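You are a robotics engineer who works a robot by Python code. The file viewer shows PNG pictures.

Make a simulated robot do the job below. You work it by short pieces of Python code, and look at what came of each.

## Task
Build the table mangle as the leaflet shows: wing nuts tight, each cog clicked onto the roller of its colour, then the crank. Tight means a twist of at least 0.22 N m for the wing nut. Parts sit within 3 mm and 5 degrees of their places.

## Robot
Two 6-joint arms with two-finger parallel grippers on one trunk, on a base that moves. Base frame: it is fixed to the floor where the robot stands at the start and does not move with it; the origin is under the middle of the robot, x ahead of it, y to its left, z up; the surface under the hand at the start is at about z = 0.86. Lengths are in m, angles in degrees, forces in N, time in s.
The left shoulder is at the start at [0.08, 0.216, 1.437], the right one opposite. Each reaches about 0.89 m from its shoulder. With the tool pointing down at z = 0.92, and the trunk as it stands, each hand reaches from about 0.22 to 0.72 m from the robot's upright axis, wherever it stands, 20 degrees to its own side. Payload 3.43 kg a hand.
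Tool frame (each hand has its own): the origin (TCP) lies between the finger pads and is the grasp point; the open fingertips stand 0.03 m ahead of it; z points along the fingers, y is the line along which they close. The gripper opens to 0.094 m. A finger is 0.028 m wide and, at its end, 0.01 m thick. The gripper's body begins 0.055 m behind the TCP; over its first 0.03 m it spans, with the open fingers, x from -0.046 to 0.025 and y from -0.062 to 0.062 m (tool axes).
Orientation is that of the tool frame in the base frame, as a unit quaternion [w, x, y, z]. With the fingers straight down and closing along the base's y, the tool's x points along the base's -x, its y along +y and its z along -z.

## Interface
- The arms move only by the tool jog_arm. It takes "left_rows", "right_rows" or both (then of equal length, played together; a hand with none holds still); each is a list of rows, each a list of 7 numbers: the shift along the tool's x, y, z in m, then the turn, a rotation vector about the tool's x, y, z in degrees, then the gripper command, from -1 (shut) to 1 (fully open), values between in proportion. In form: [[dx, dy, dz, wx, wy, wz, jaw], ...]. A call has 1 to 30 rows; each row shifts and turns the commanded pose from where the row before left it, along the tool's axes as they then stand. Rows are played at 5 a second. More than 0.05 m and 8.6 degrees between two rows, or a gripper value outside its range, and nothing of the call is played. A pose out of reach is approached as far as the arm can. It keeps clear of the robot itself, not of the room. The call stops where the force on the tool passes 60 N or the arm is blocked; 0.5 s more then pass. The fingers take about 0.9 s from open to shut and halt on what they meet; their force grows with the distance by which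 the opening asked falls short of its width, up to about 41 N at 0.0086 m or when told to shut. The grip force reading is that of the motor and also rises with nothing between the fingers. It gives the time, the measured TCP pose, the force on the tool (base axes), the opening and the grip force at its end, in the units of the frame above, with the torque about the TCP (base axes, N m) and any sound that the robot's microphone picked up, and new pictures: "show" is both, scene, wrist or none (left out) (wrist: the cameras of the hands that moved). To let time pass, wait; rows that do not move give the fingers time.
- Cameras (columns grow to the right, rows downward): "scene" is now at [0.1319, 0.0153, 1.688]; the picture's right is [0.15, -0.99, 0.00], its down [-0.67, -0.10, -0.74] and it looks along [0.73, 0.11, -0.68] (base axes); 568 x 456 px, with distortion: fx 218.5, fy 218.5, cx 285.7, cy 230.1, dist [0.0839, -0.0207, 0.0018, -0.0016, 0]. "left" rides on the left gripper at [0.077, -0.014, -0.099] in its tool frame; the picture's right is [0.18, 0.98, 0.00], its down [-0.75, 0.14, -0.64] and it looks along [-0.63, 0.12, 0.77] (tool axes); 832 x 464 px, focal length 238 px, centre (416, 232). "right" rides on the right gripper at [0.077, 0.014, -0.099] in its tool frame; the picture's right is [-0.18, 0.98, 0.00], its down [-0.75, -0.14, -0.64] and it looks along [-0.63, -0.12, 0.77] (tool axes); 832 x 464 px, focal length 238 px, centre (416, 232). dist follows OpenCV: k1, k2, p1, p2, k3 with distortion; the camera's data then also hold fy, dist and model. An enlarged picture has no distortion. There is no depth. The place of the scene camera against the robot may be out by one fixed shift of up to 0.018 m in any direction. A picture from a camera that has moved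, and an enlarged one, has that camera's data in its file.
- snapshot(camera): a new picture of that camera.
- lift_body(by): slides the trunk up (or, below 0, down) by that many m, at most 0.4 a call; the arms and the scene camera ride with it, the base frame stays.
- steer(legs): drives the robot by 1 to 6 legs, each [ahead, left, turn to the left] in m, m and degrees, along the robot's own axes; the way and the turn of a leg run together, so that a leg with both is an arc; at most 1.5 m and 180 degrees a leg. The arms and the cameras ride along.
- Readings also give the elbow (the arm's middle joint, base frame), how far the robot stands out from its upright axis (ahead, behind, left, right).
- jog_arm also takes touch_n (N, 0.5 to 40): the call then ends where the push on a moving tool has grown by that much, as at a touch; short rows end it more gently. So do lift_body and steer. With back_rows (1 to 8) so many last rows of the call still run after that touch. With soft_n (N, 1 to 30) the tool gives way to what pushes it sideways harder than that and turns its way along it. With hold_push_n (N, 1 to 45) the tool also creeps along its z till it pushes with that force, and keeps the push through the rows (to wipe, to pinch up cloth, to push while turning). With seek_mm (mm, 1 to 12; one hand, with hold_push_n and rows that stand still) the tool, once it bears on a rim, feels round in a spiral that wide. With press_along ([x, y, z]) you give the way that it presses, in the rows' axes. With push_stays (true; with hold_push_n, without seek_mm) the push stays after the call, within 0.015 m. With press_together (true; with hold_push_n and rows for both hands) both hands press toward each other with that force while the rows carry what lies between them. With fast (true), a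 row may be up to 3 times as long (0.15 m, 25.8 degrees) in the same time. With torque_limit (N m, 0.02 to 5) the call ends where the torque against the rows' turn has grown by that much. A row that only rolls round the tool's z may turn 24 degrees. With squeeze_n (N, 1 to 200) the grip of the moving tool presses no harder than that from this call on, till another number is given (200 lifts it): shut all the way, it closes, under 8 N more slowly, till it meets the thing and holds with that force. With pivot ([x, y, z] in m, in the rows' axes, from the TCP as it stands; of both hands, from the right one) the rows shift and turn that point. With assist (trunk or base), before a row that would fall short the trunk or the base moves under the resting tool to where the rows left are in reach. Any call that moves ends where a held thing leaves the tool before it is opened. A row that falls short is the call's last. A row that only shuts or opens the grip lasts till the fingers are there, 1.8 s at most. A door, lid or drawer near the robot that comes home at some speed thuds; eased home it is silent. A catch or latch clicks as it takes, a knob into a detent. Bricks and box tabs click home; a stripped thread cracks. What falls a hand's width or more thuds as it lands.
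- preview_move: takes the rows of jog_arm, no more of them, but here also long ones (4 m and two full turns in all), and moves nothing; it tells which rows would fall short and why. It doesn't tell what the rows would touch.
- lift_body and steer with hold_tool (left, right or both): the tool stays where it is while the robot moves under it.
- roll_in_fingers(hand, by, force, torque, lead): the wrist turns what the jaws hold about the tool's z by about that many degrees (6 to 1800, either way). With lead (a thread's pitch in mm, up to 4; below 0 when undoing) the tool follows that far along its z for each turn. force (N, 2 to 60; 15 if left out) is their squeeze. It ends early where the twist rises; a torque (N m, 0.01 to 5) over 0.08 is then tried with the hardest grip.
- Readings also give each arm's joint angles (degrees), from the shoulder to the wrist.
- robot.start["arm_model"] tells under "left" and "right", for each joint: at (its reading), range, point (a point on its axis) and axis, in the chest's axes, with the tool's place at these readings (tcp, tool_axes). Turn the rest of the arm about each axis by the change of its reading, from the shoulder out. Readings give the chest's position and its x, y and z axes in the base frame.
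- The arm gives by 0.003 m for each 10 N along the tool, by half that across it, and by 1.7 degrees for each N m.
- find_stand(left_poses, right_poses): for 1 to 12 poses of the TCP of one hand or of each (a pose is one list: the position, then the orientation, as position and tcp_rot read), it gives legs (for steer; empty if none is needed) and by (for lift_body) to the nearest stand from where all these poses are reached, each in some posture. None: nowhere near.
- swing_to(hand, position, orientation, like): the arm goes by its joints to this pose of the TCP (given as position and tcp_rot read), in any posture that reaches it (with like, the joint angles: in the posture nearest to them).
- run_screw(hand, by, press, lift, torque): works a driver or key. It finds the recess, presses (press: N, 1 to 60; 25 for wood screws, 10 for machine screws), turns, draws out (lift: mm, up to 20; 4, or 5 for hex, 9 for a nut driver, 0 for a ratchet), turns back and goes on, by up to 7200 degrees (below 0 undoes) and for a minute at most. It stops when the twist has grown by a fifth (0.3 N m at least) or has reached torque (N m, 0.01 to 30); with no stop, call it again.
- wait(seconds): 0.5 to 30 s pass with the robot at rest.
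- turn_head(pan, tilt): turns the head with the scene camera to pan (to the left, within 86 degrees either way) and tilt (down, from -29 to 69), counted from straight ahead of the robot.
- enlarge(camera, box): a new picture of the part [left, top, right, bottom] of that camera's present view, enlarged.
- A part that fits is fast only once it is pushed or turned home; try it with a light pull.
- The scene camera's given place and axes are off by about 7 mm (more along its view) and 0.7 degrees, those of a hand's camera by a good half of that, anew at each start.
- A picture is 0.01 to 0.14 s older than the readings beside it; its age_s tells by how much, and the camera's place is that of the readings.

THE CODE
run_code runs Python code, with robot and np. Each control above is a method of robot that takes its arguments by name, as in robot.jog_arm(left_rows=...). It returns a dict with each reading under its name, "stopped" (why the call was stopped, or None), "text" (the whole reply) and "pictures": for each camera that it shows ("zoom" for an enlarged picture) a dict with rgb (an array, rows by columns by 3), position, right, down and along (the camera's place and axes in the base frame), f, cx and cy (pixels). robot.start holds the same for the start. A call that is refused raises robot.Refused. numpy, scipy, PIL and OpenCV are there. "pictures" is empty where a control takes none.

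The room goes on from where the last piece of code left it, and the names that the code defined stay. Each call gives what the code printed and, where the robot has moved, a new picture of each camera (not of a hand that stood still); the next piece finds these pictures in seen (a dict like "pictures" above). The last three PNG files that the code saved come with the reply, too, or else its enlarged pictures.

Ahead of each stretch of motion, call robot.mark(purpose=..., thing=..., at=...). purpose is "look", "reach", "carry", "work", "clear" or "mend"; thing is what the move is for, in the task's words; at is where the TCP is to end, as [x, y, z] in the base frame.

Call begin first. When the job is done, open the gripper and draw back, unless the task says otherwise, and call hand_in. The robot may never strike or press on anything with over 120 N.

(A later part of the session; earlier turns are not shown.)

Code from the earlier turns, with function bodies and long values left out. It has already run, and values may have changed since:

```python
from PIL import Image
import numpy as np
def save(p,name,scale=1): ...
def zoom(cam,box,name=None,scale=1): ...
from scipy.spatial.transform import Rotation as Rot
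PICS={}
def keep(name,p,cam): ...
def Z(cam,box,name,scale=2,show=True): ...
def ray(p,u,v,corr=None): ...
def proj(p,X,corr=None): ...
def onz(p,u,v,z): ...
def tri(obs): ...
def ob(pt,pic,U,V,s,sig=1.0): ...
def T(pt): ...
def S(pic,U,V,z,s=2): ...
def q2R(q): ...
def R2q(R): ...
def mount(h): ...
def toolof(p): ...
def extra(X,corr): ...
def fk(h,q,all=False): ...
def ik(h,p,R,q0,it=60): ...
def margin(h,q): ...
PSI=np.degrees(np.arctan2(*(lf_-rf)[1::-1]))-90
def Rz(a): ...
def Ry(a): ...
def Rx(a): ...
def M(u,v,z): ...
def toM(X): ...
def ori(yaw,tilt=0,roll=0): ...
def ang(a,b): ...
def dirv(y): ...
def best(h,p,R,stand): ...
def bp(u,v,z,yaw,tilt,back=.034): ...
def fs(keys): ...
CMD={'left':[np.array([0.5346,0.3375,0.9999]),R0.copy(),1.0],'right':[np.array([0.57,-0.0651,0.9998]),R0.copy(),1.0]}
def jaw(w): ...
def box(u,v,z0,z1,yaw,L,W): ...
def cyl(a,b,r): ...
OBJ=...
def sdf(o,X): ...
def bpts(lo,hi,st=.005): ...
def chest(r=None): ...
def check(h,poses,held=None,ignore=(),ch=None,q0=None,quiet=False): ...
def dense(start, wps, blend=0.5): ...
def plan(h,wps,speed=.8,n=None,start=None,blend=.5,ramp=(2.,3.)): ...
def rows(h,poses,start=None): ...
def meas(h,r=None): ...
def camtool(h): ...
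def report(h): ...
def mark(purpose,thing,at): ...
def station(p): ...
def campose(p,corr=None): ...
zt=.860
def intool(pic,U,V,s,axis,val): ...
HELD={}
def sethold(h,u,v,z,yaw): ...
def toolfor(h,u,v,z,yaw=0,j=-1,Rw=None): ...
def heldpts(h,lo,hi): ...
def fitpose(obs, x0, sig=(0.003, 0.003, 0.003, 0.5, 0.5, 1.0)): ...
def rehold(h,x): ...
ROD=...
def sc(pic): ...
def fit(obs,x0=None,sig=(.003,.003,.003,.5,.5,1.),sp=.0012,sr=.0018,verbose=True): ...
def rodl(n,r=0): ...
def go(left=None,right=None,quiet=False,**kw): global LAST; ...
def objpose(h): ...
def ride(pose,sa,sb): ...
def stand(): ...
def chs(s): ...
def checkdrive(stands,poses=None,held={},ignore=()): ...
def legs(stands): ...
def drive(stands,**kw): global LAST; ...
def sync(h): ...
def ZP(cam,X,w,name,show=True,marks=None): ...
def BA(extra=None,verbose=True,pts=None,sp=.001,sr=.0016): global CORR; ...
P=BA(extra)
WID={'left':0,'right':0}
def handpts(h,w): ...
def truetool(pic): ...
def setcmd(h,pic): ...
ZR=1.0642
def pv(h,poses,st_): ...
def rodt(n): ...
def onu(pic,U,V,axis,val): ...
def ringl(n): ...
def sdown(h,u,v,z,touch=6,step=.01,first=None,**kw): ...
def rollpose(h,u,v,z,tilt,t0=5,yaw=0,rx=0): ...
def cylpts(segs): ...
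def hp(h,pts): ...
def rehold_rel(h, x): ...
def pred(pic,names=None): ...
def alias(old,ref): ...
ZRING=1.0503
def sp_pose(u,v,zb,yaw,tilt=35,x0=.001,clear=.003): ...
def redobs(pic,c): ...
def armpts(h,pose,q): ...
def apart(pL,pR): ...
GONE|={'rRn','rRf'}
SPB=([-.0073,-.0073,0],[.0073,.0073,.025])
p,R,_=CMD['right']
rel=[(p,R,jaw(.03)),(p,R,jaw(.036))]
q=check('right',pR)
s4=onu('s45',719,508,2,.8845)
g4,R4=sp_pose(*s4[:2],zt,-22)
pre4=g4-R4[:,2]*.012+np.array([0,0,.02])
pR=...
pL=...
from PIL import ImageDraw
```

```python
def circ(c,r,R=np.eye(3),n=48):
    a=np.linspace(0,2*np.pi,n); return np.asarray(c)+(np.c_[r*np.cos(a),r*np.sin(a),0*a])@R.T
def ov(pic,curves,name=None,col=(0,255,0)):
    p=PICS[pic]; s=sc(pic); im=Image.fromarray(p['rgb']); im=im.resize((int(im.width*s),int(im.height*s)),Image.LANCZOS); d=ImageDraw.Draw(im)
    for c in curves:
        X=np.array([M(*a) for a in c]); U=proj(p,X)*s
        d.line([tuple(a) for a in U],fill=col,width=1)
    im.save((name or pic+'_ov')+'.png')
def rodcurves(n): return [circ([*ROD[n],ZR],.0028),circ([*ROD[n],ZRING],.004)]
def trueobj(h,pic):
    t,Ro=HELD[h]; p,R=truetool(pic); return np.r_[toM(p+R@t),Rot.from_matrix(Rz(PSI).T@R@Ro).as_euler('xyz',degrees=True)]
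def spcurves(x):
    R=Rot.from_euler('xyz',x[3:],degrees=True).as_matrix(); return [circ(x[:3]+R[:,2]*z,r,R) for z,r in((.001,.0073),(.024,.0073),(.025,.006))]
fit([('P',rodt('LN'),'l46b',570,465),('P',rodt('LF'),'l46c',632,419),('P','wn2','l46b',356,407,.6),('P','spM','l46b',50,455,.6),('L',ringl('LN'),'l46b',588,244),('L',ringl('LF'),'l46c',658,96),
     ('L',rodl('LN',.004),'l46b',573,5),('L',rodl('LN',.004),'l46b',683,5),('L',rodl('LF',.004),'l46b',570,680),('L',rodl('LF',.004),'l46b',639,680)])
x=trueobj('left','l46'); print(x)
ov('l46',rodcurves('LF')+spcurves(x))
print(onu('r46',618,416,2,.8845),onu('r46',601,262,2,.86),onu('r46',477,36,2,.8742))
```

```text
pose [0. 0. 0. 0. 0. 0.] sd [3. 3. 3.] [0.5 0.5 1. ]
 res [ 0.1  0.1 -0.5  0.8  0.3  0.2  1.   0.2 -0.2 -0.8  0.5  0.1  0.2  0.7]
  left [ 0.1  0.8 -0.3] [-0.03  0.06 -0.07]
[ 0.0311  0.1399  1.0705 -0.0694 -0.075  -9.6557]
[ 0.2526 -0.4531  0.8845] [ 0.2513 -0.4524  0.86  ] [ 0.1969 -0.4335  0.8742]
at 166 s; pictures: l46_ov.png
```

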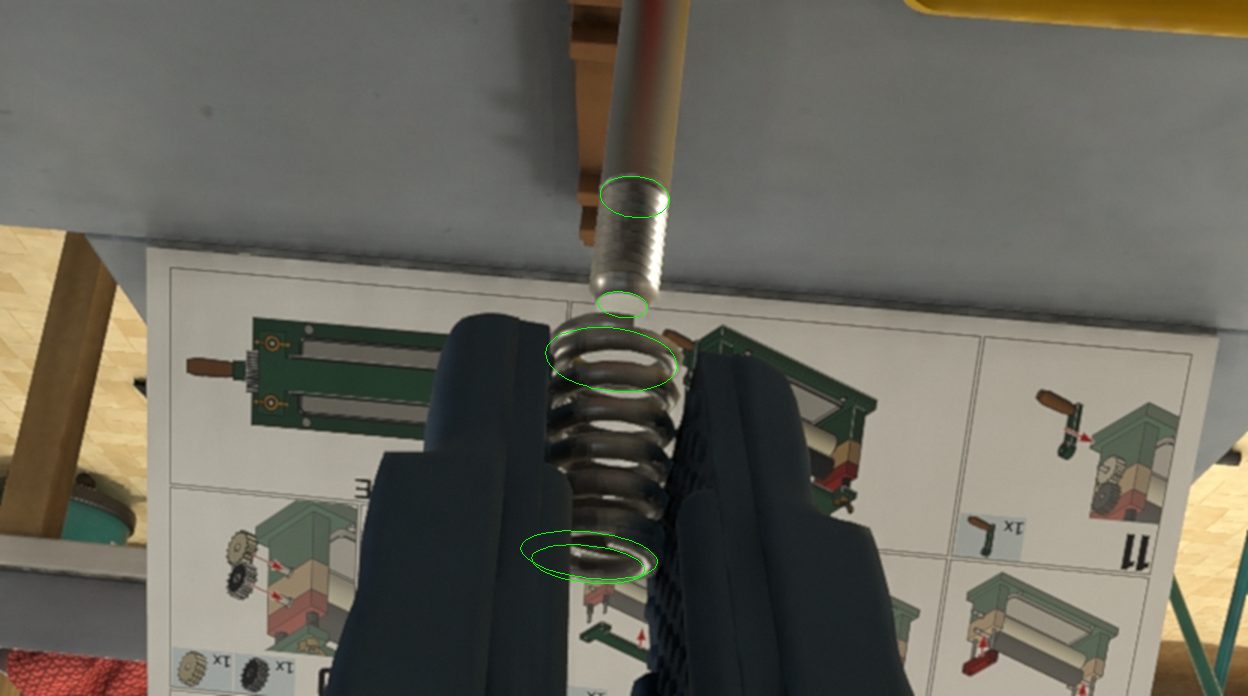

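```python
def incmd(h,pic,Xm):
    p,R=truetool(pic); return toM(CMD[h][0]+CMD[h][1]@R.T@(M(*Xm)-p))
s4c=incmd('right','r46',(onu('r46',618,416,2,.8845)+onu('r46',601,262,2,.86))/2); print(s4c)
g4,R4=sp_pose(*s4c[:2],zt+(s4c[2]-.87225)*.5,-22)
x[:2]+=[-.0003,.0004]; rehold('left',x)
zs=[1.068,1.065,1.062,1.059,1.056,1.053,1.051,1.049,1.046,1.042,1.037,1.032,1.027,1.022,1.017,1.013]
pL=[toolfor('left',*ROD['LF'],z,-10) for z in zs]
pR=plan('right',[(g4,R4,jaw(.032))],n=7)
mark('carry','spring',pL[-1][0])
r=go(left=pL,right=pR,touch_n=4); print(objpose('left'))
ZP('left',M(*ROD['LF'],objpose('left')[2]+.01),220,'l47'); ZP('right',M(*s4[:2],.875),260,'r47')
pred('l47'); pred('r47')
```

```text
[ 0.2506 -0.4498  0.8721]
["stopped in row 9 (left hand): the force on the tool changed by as much as was asked; the commanded pose now lies on the row's line, as far along as the tool got"]
left M [0.0174 0.142  1.0868] read-cmd [ 1.8 -1.2  0.1] cam-cmd [ 1.4 -1.7 -0.1] rot [ 0.32 -0.01  0.16] F [-0.6, 0.0, -0.5] T [0.01, 0.04, -0.01] w 0.0141 41.3 q [3.1, 3.4, 0.0, 127.4, 7.3, -96.5, -10.4]
right M [ 0.2389 -0.445   0.8965] read-cmd [ 2.6 -2.5 -1.7] cam-cmd [ 3.3 -1.7  0.9] rot [0.18 0.03 0.04] F [0.6, -0.4, -1.0] T [-0.03, -0.01, 0.04] w 0.0317 0.0 q [11.9, 41.7, 0.0, 31.7, -9.0, -39.4, 15.4]
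t 169.0 chest [0.1735, 0.2633, 1.4348]
[  0.0316   0.1404   1.0505   0.       0.     -10.    ]
l47 {'rodLFt': (626, 369)}
r47 {'bar4': (471, 75), 'sp4': (630, 418), 'wn4': (795, 429)}
at 169 s; pictures: scene, right, left, l47.png, r47.png
```

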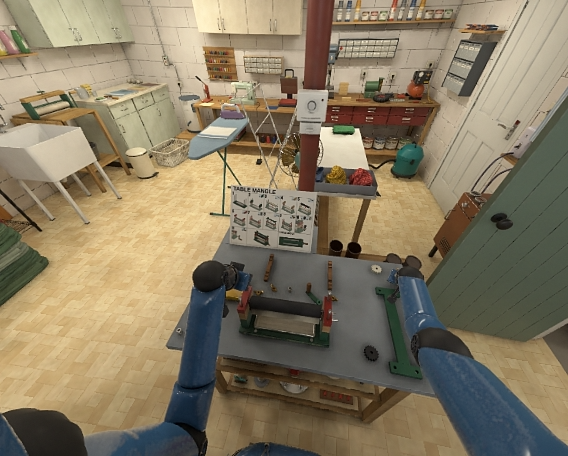

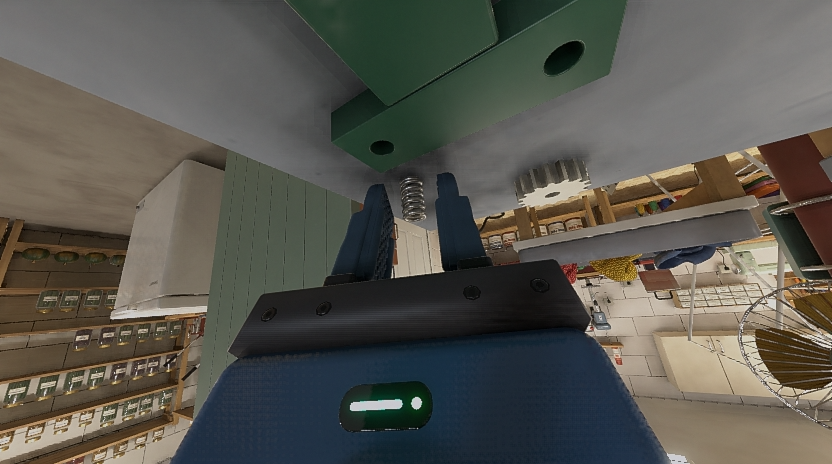

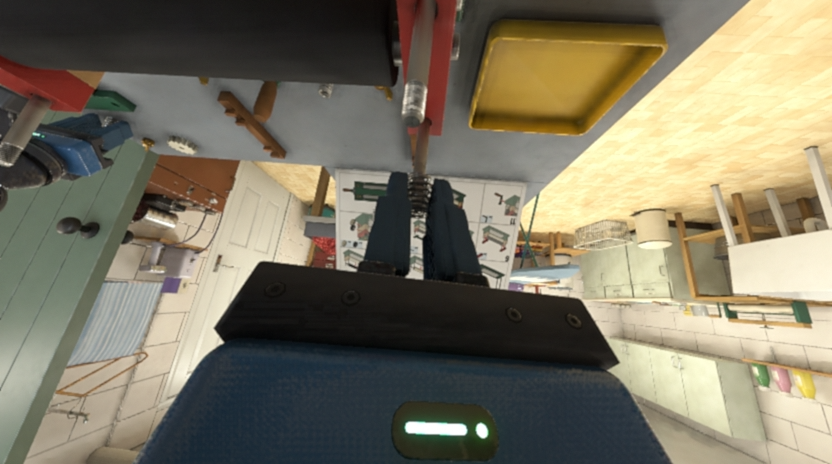

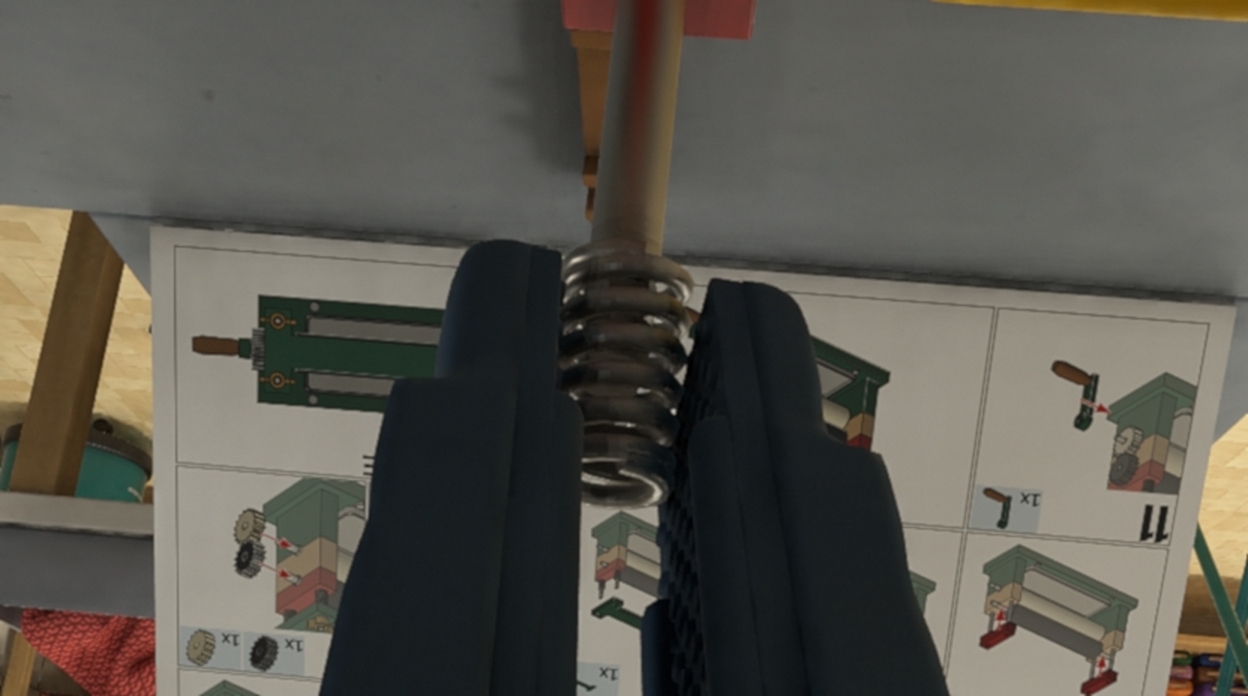

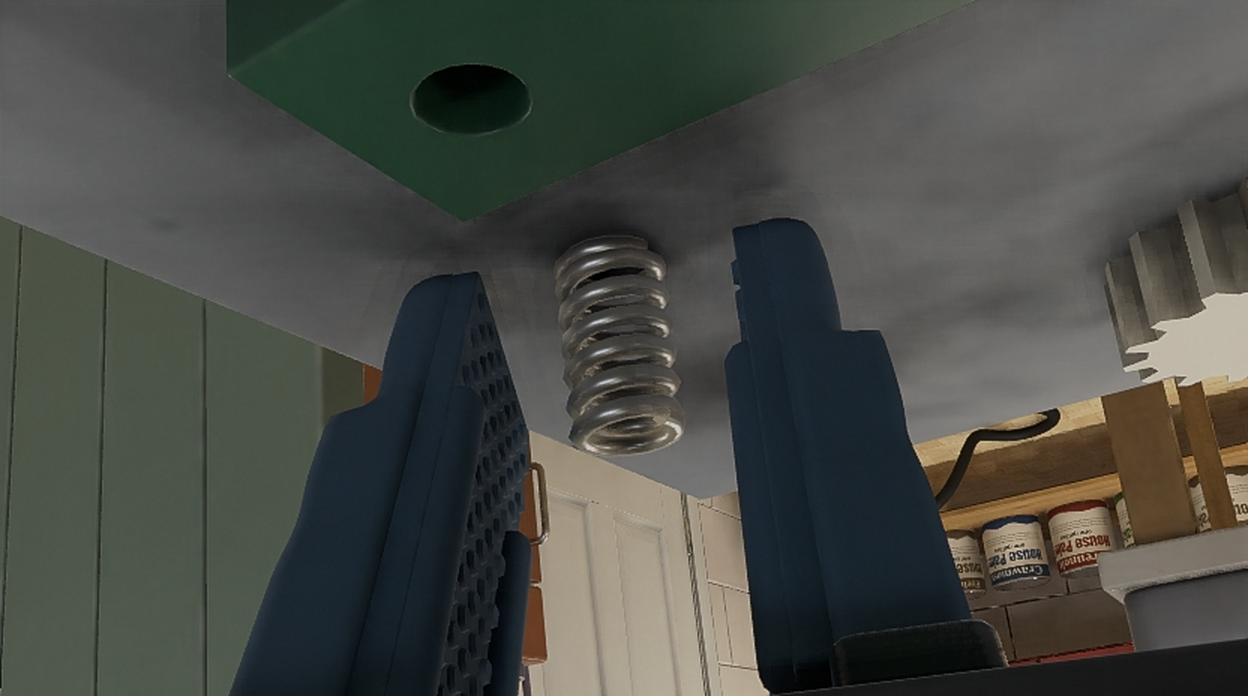

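```python
Z('left',[300,50,520,172],'l47b',1.5); pred('l47b')
print(incmd('right','r47',onu('r47',627,433,2,.8845)),incmd('right','r47',onu('r47',609,258,2,.86)))
fit([('P','bar4','r47',472,98),('P','sp4','r47',627,433,.4)]); print(toM(truetool('r47')[0]),toM(CMD['right'][0]))
```

```text
l47b {'wn1': (729, 86), 'spM': (141, 241), 'rodLNt': (653, 377), 'wn2': (455, 189)}
[ 0.2527 -0.452   0.8836] [ 0.2506 -0.4507  0.8591]
pose [0. 0. 0. 0. 0. 0.] sd [3. 3. 3.] [0.5 0.5 1. ]
 res [ 0.3  0.1 -0.6  0.3]
  right [-0.6  0.7 -1.4] [0.02 0.02 0.02]
[ 0.2382 -0.4443  0.895 ] [ 0.2354 -0.4437  0.8955]
at 169 s; pictures: l47b.png
```

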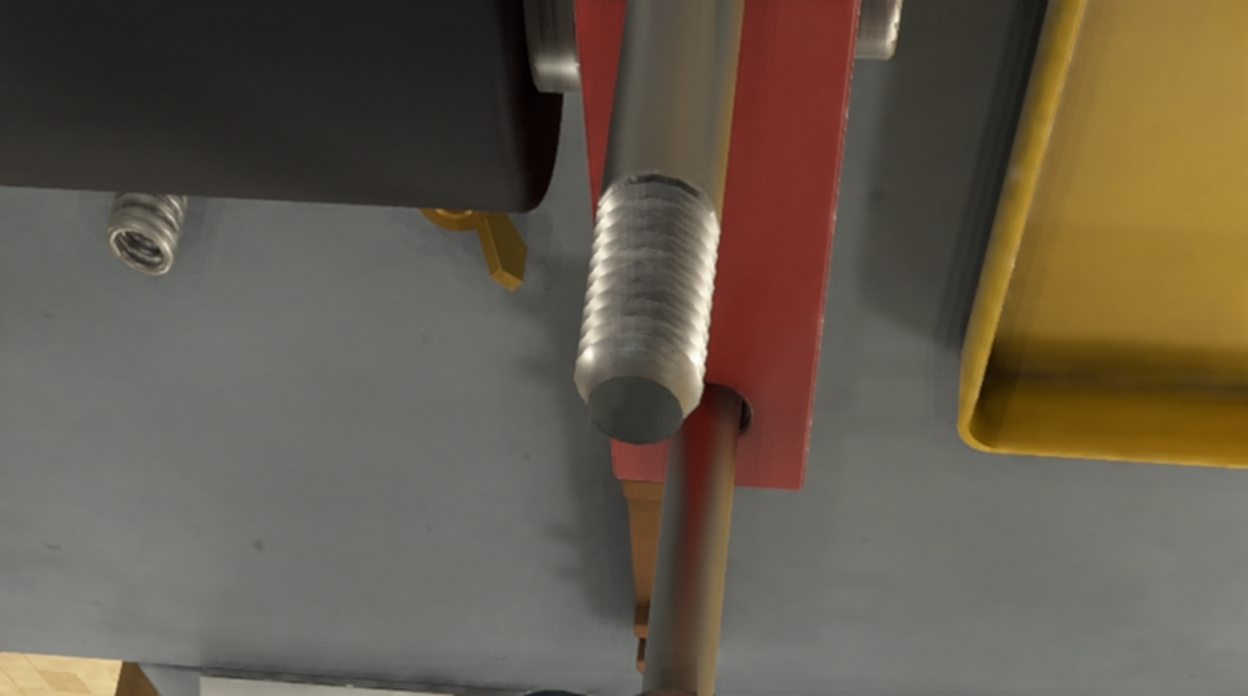

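```python
HT={}
def setHT(h,pic,x):
    p,R=truetool(pic); HT[h]=(R.T@(M(*x[:3])-p),R.T@Rz(PSI)@Rot.from_euler('xyz',x[3:],degrees=True).as_matrix())
def trueobj(h,pic):
    t,Ro=HT[h]; p,R=truetool(pic); return np.r_[toM(p+R@t),Rot.from_matrix(Rz(PSI).T@R@Ro).as_euler('xyz',degrees=True)]
setHT('left','l46',x); print(HT['left'][0])
P['rLc']=M(*onu('l46b',705,651,2,1.010)); print(toM(P['rLc']))
fit([('P',rodt('LN'),'l47b',635,410),('P','rLc','l47b',803,488,.3),('P','spM','l47b',142,249,.6),('L',ringl('LN'),'l47b',656,174),
     ('L',rodl('LN',.004),'l47b',626,5),('L',rodl('LN',.004),'l47b',744,5),('L',rodl('LF',.004),'l47b',645,680),('L',rodl('LF',.004),'l47b',715,680),('L',rodl('LF',.004),'l47',592,235),('L',rodl('LF',.004),'l47',662,245)])
x=trueobj('left','l47'); print(x)
ov('l47',rodcurves('LF')+spcurves(x))
```

```text
[0.0069 0.0003 0.0387]
[0.0438 0.1524 1.01  ]
pose [0. 0. 0. 0. 0. 0.] sd [3. 3. 3.] [0.5 0.5 1. ]
 res [-0.   0.1  0.3 -0.2  1.   0.3 -0.  -0.2 -0.1 -0.8 -0.6  0.  -0.8]
  left [-1.3  1.4 -0. ] [-0.02  0.05 -0.03]
[  0.0322   0.1408   1.051    0.3475   0.1978 -10.2135]
at 169 s; pictures: l47_ov.png
```

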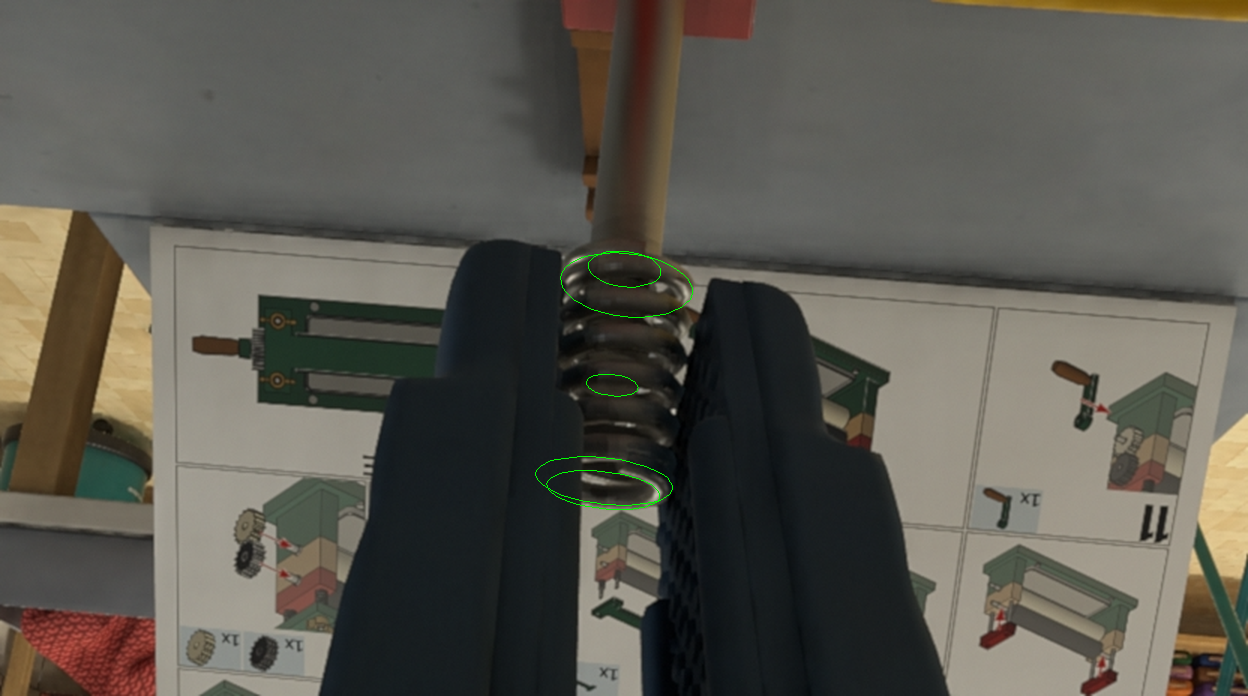

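```python
rehold('left',x)
zs=[1.0512,1.050,1.048,1.045,1.041,1.036,1.031,1.026,1.021,1.016,1.0125]
pL=[toolfor('left',.0311,.1403,z,-10) for z in zs]
g4=g4+Rz(PSI)@np.array([-.0015,.0005,0])
pR=[(g4,R4,jaw(w)) for w in (.027,.021,.017,.012,.004)]+[(g4,R4,-1.)]
r=go(left=pL,right=pR,touch_n=4); print(objpose('left'))
ZP('left',M(*ROD['LF'],objpose('left')[2]+.01),220,'l48'); ZP('right',M(*s4[:2],.875),260,'r48')
pred('l48'); pred('r48')
```

```text
["stopped in row 11 (left hand): the force on the tool changed by as much as was asked; the commanded pose now lies on the row's line, as far along as the tool got"]
left M [0.0157 0.1425 1.056 ] read-cmd [ 2.2 -0.9 -0.2] cam-cmd [ 1.  -0.9  0.1] rot [ 0.12 -0.02 -0.17] F [1.6, -1.9, -1.5] T [-0.06, 0.03, 0.01] w 0.0141 40.7 q [3.6, 0.3, 0.0, 124.2, 8.1, -90.2, -11.3]
right M [ 0.2376 -0.4433  0.8956] read-cmd [ 3.  -1.4 -0.6] cam-cmd [ 3.7 -0.5  0. ] rot [ 0.15  0.23 -0.1 ] F [0.2, 0.6, 1.8] T [0.04, -0.02, 0.02] w 0.0142 39.2 q [11.8, 41.2, 0.0, 32.7, -9.0, -39.9, 15.3]
t 171.7 chest [0.1735, 0.2633, 1.4349]
[  0.0311   0.1403   1.0201   0.       0.     -10.    ]
l48 {'rodLFt': (593, 644), 'rodLNt': (536, 399), 'rLc': (743, 247)}
r48 {'bar4': (470, 85), 'sp4': (629, 417), 'wn4': (796, 425)}
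at 172 s; pictures: scene, right, left, l48.png, r48.png
```

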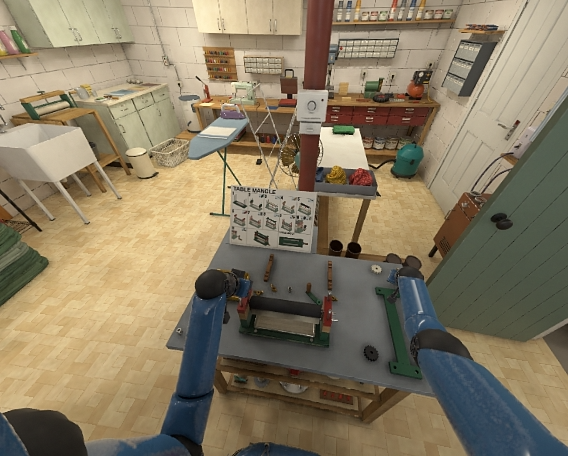

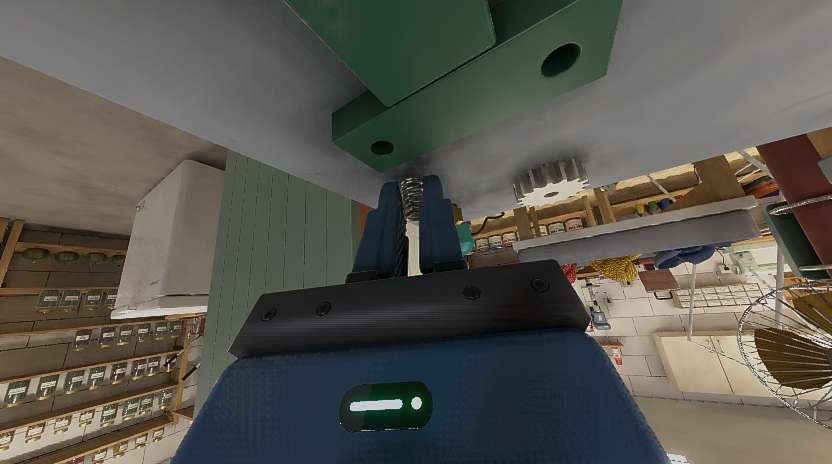

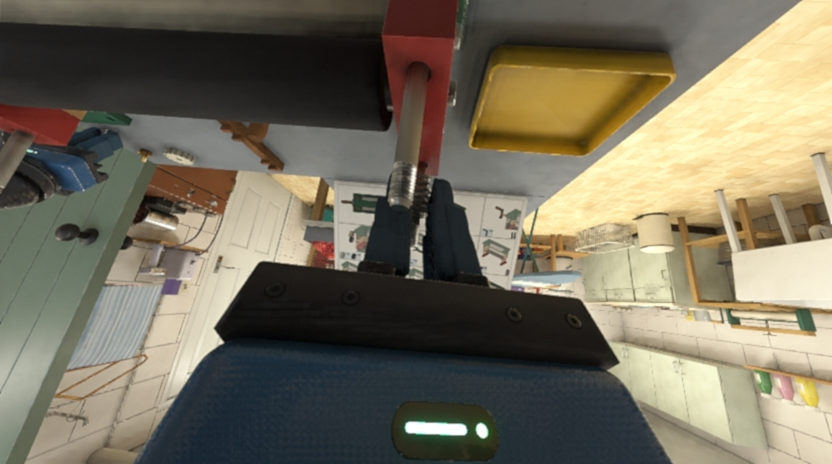

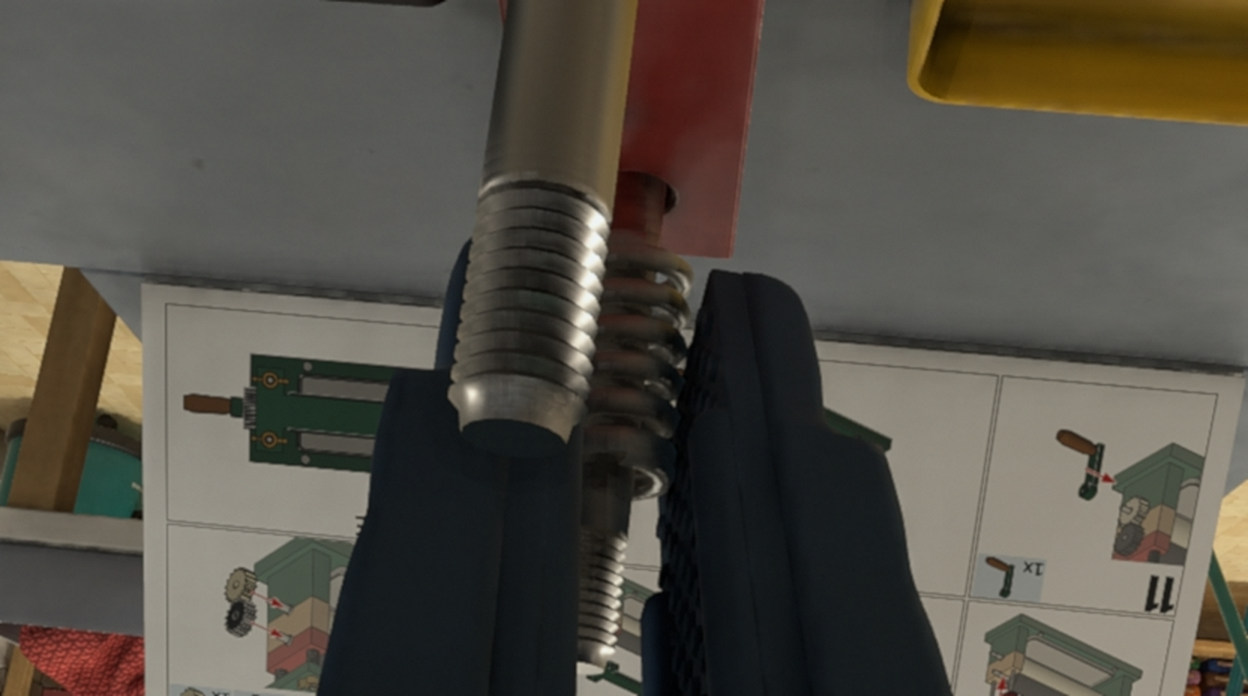

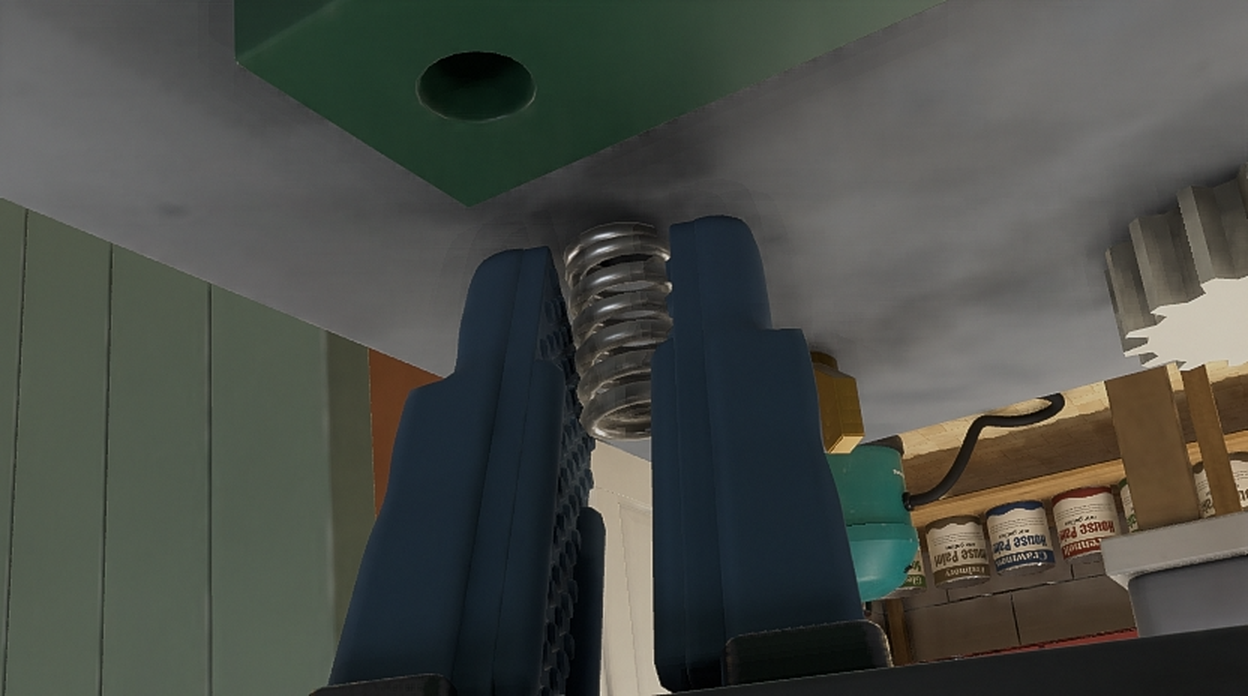

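```python
P['barc4']=M(*onu('r47',464,221,2,.8742)); P['barc5']=M(*onu('r47',228,73,2,.8742))
fit([('P','bar4','r48',476,86),('P','barc4','r48',470,206),('P','barc5','r48',236,63)])
x=np.r_[s4[:2],zt,0,0,-22]; setHT('right','r48',x); print(HT['right'][0])
HT['right'][0][1]=0; x=trueobj('right','r48'); print(x); ov('r48',spcurves(x))
HELD['right']=HT['right']; WID['right']=.014; WID['left']=0
OBJ['sp4']=('cyl',np.array([*ROD['LF'],1.01]),np.array([*ROD['LF'],1.035]),.0073); GONE.add('sp4') if isinstance(GONE,set) else GONE.append('sp4')
p,R,_=CMD['left']; up=np.array([0,0,1.])
g1,R1=sp_pose(-.0853,.3688,zt,30); pre1=g1-R1[:,2]*.012+up*.02
rel=[(p,R,jaw(.022)),(p,R,jaw(.032))]
pL=rel+plan('left',[(p+up*.065,R,jaw(.032),.3),(M(-.02,.27,1.10),ori(10,35),jaw(.032)),(pre1+up*.03,R1,jaw(.032)),(pre1,R1,jaw(.032))],start=rel[-1])
q=check('left',pL); check('left',[(g1,R1,jaw(.032))],q0=q)
pR=plan('right',[toolfor('right',*s4[:2],.93,-22),toolfor('right',.10,-.25,1.085,0),toolfor('right',.035,-.148,ZR+.025,10),toolfor('right',*ROD['RF'],ZR+.007,10)],n=len(pL))
q=check('right',pR,heldpts('right',*SPB)); check('right',[toolfor('right',*ROD['RF'],z,10) for z in np.linspace(1.07,1.012,7)],q0=q); apart(pL,pR)
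```

```text
pose [0. 0. 0. 0. 0. 0.] sd [3. 3. 3.] [0.5 0.5 1. ]
 res [ 0.   0.1  0.3 -0.6 -0.2  0.6]
  right [-0.4 -0.3  0. ] [-0.   -0.01 -0.02]
[ 0.0074 -0.0006  0.0382]
[  0.2517  -0.4495   0.86     0.       0.     -22.    ]
left rows 15 min margin (13, 4, [6.0, 5.0, 0.0, 132.0, 8.0, -102.0, -9.0]) end q [36.0, -15.0, 0.0, 115.0, 4.0, -65.0, -6.0] | near: {'fing-sp4': (3, 0), 'fing-rodLF': (7, 0), 'fing-rL': (11, 0), 'fing-rodLN': (15, 0), 'fing-sp1': (16, 14), 'fing-black': (19, 1)}
left rows 1 min margin (39, 0, [36.0, -14.0, 0.0, 108.0, 4.0, -60.0, -6.0]) end q [36.0, -14.0, 0.0, 108.0, 4.0, -60.0, -6.0] | near: {'fing-table': (3, 0), 'fing-sp1': (7, 0)}
right rows 15 min margin (13, 11, [-14.0, 12.0, 0.0, 124.0, -5.0, -102.0, 6.0]) end q [-21.0, 9.0, 0.0, 125.0, -6.0, -100.0, 8.0] | near: {'held-rodRF': (7, 14), 'held-table': (10, 0), 'fing-table': (13, 0), 'fing-rodRF': (13, 14), 'fing-bar': (17, 0)}
right rows 7 min margin (16, 0, [-21.0, 8.0, 0.0, 125.0, -6.0, -99.0, 8.0]) end q [-21.0, 3.0, 0.0, 119.0, -6.0, -89.0, 9.0] | near: {'fing-rodRF': (3, 3), 'fing-rR': (3, 6), 'fing-rodRN': (12, 6), 'fing-black': (14, 6), 'body-rodRN': (14, 6)}
apart mm [388, 385, 376, 366, 363, 361, 357, 349, 339, 327, 312, 297, 284, 279, 278]
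at 172 s; pictures: r48_ov.png
```

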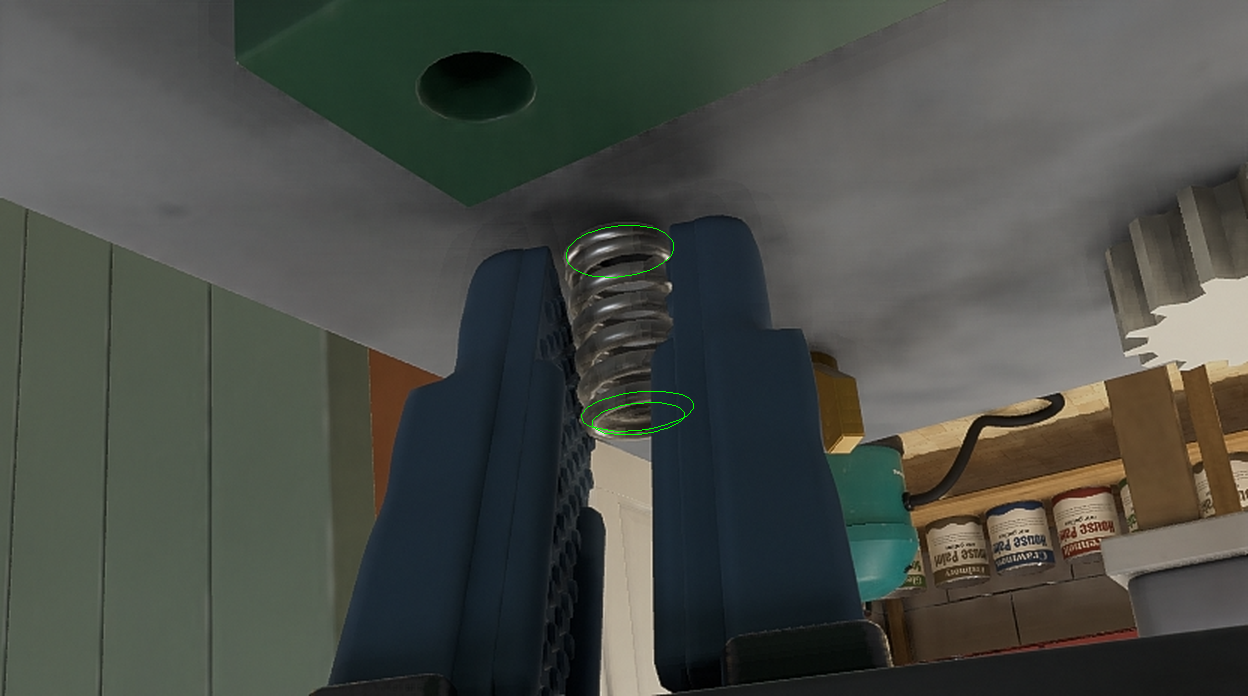

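```python
HT['right'][0][1]=-.0003; HELD['right']=(HT['right'][0].copy(),HT['right'][1].copy())
rel=[(p,R,jaw(.022)),(p,R,jaw(.032)),(p,R,jaw(.032))]
pL=rel+plan('left',[(p+up*.065,R,jaw(.032),.3),(M(-.02,.27,1.10),ori(10,35),jaw(.032)),(pre1+up*.03,R1,jaw(.032)),(pre1,R1,jaw(.032))],start=rel[-1],speed=.7)
pR=plan('right',[toolfor('right',*s4[:2],.93,-22),toolfor('right',.10,-.25,1.085,0),toolfor('right',.035,-.148,ZR+.025,10),toolfor('right',*ROD['RF'],ZR+.007,10)],n=len(pL))
mark('carry','spring',pR[-1][0])
r=go(left=pL,right=pR)
Z('right',[300,0,540,134],'r49b',1.5); ZP('right',M(*ROD['RF'],1.07),200,'r49'); ZP('left',M(-.0853,.3688,.875),260,'l49')
pred('r49b'); pred('r49'); pred('l49')
```

```text
left M [-0.1068  0.3558  0.9254] read-cmd [-0.4  1.4 -1. ] cam-cmd [-1.5 -1.2 -0.1] rot [0.24 0.19 0.13] F [1.2, -0.3, -0.2] T [0.01, 0.01, -0.03] w 0.0322 0.0 q [35.5, -14.9, 0.0, 114.6, 3.2, -64.9, -6.0]
right M [ 0.0191 -0.1449  1.1083] read-cmd [ 3.  -2.5  0.6] cam-cmd [ 2.6 -3.1  1.5] rot [ 0.31  0.18 -0.03] F [0.4, 0.4, -0.5] T [-0.03, -0.01, 0.03] w 0.0142 39.1 q [-20.2, 9.0, 0.0, 124.9, -5.6, -99.7, 7.6]
t 175.6 chest [0.1734, 0.2637, 1.4349]
r49b {'crH': (580, 270), 'crT': (791, 594), 'spM': (1069, 428), 'wn3': (352, 399), 'rodRNt': (604, 409)}
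r49 {'rodRFt': (622, 300)}
l49 {'spL1': (616, 402)}
at 176 s; pictures: scene, right, left, r49b.png, r49.png, l49.png
```

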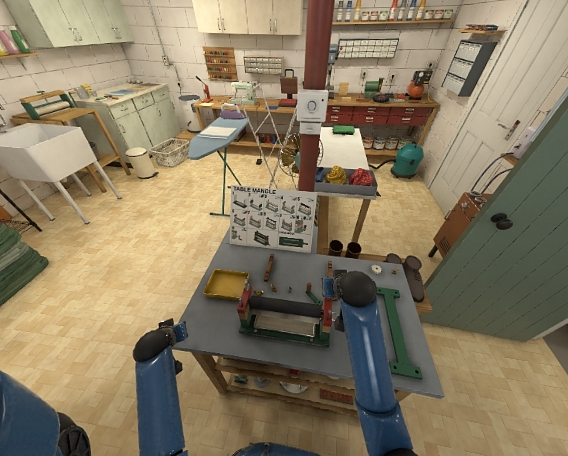

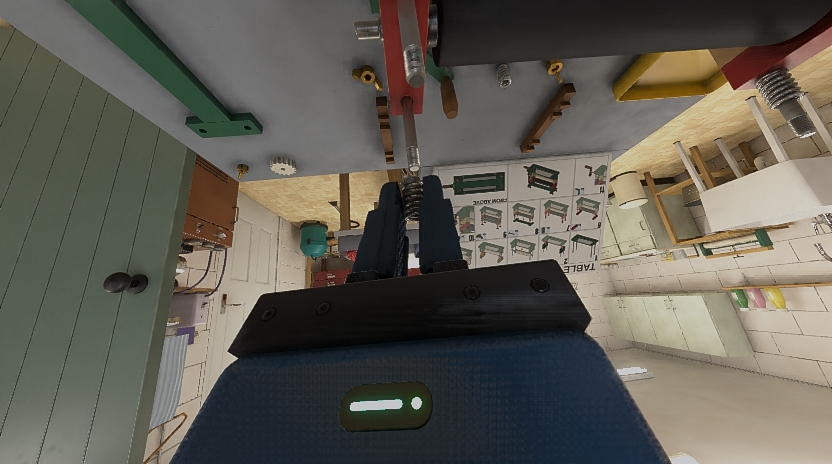

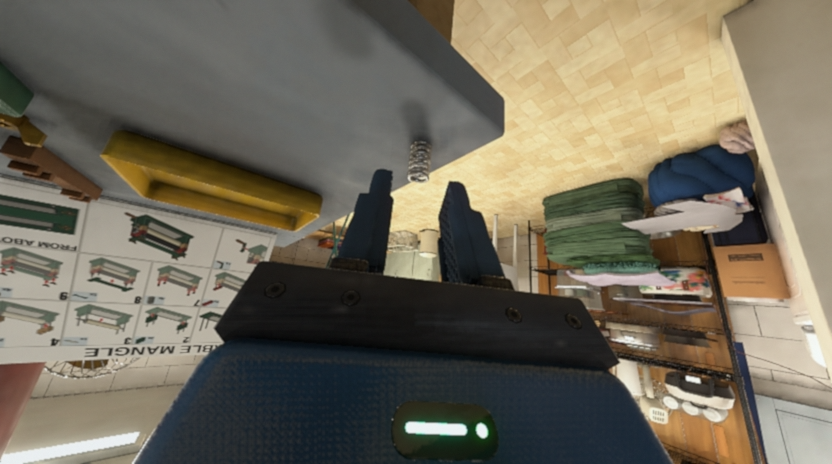

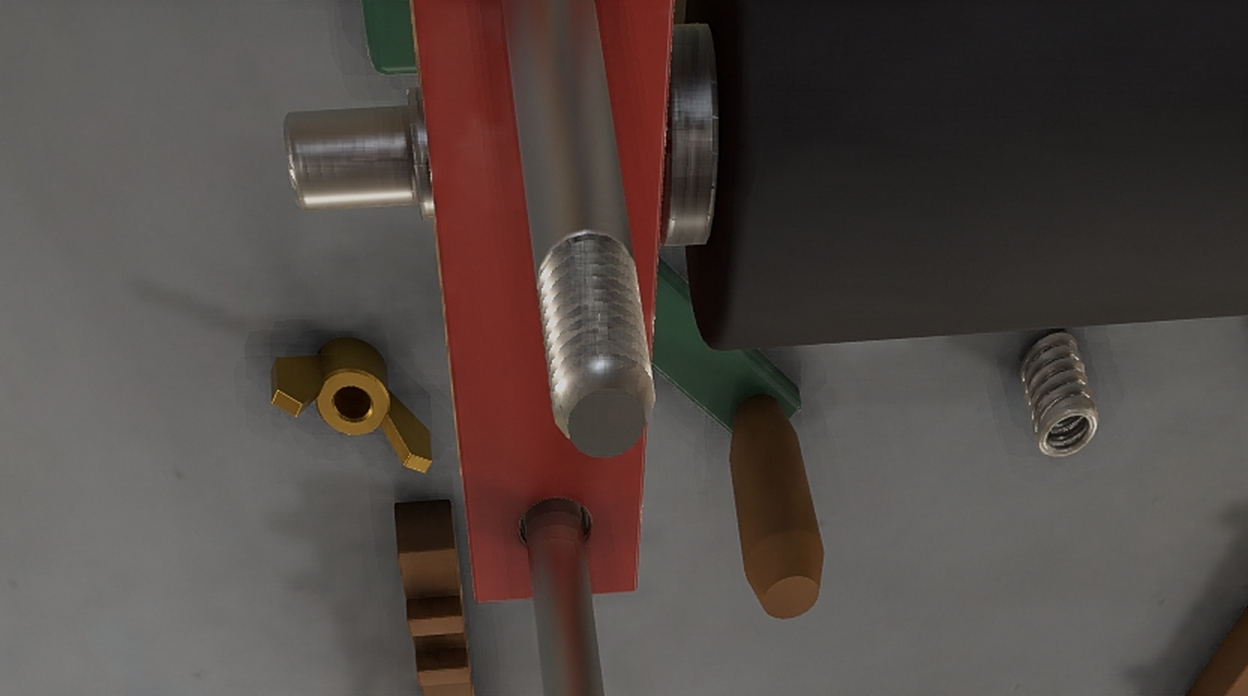

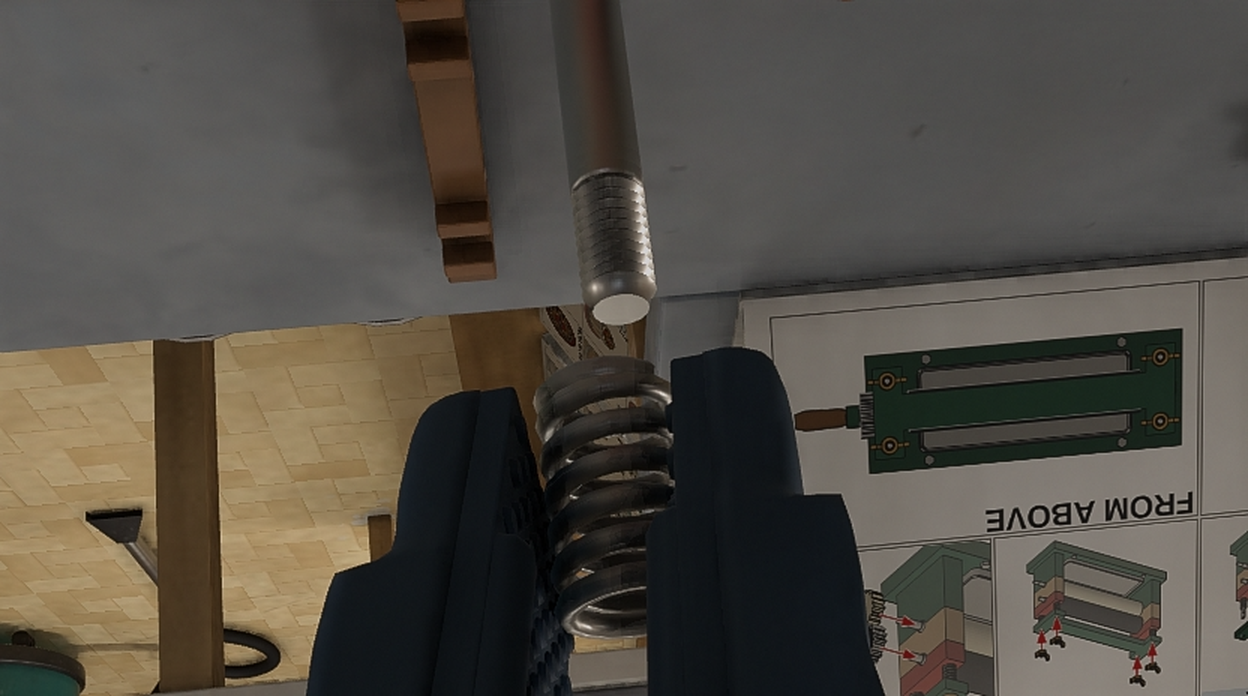

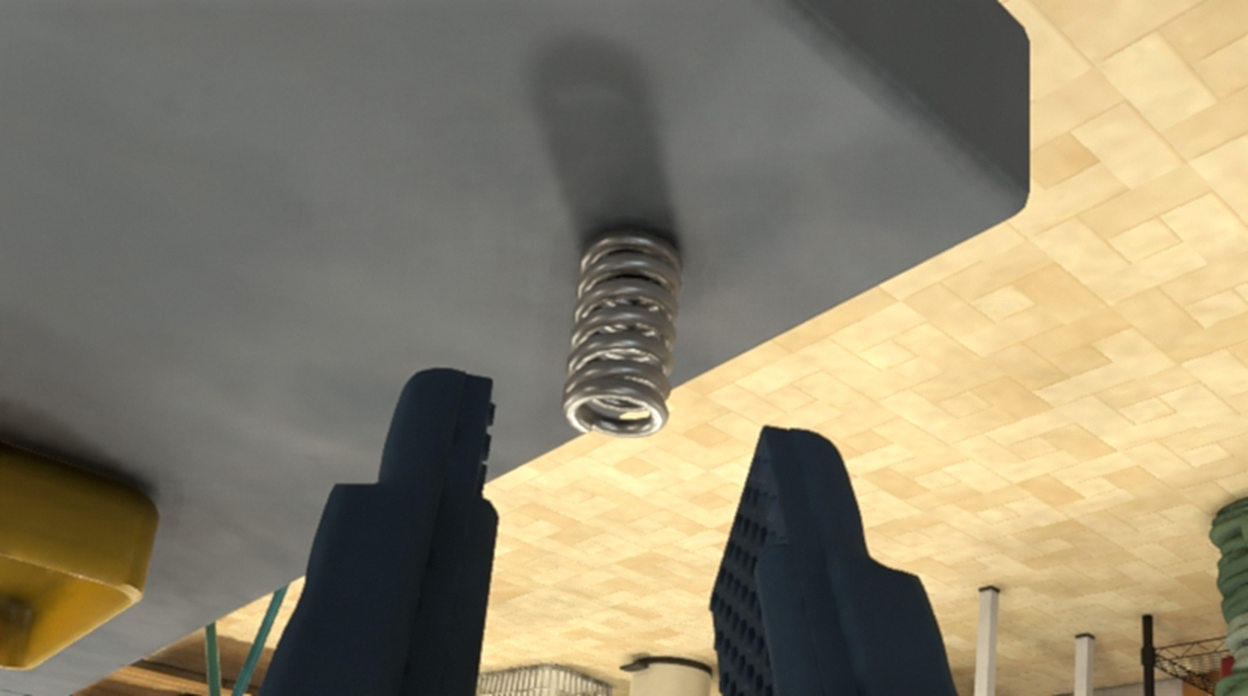

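```python
fit([('P',rodt('RN'),'r49b',606,423),('P',rodt('RF'),'r49',621,309),('P','wn3','r49b',353,402,.6),('P','spM','r49b',1068,433,.6),('P','crT','r49b',791,597,.5),('L',ringl('RN'),'r49b',586,232),('L',ringl('RF'),'r49',606,171),
     ('L',rodl('RN',.004),'r49b',505,5),('L',rodl('RN',.004),'r49b',597,5),('L',rodl('RF',.004),'r49',551,5),('L',rodl('RF',.004),'r49',622,5)])
x=trueobj('right','r49'); print(x); ov('r49',rodcurves('RF')+spcurves(x))
P['rRc']=M(*onu('r49b',477,603,2,1.010)); P['rRc2']=M(*onu('r49b',636,590,2,1.010)); print(toM(P['rRc']),toM(P['rRc2']))
a,b=onu('l49',615,413,2,.8845),onu('l49',631,262,2,.86); print(a,b); s1c=incmd('left','l49',(a+b)/2); print(s1c)
print('wn3 wings',onu('r49b',287,402,2,.883),onu('r49b',418,463,2,.883))
```

```text
pose [0. 0. 0. 0. 0. 0.] sd [3. 3. 3.] [0.5 0.5 1. ]
 res [-0.7  0.1 -0.8  0.3 -0.3 -0.4 -0.3  0.1 -0.2 -0.5  0.  -0.1 -1.1 -0.1 -0.6  0.1]
  right [-1.  -0.2 -0.6] [-0.03 -0.03  0.05]
[ 0.0336 -0.1426  1.0721  0.2935  0.1321 10.0262]
[ 0.0443 -0.1514  1.01  ] [ 0.0441 -0.1279  1.01  ]
[-0.0842  0.3696  0.8845] [-0.0841  0.3696  0.86  ]
[-0.0826  0.3707  0.8724]
wn3 wings [ 0.1179 -0.1908  0.883 ] [ 0.1366 -0.1629  0.883 ]
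at 176 s; pictures: r49_ov.png
```

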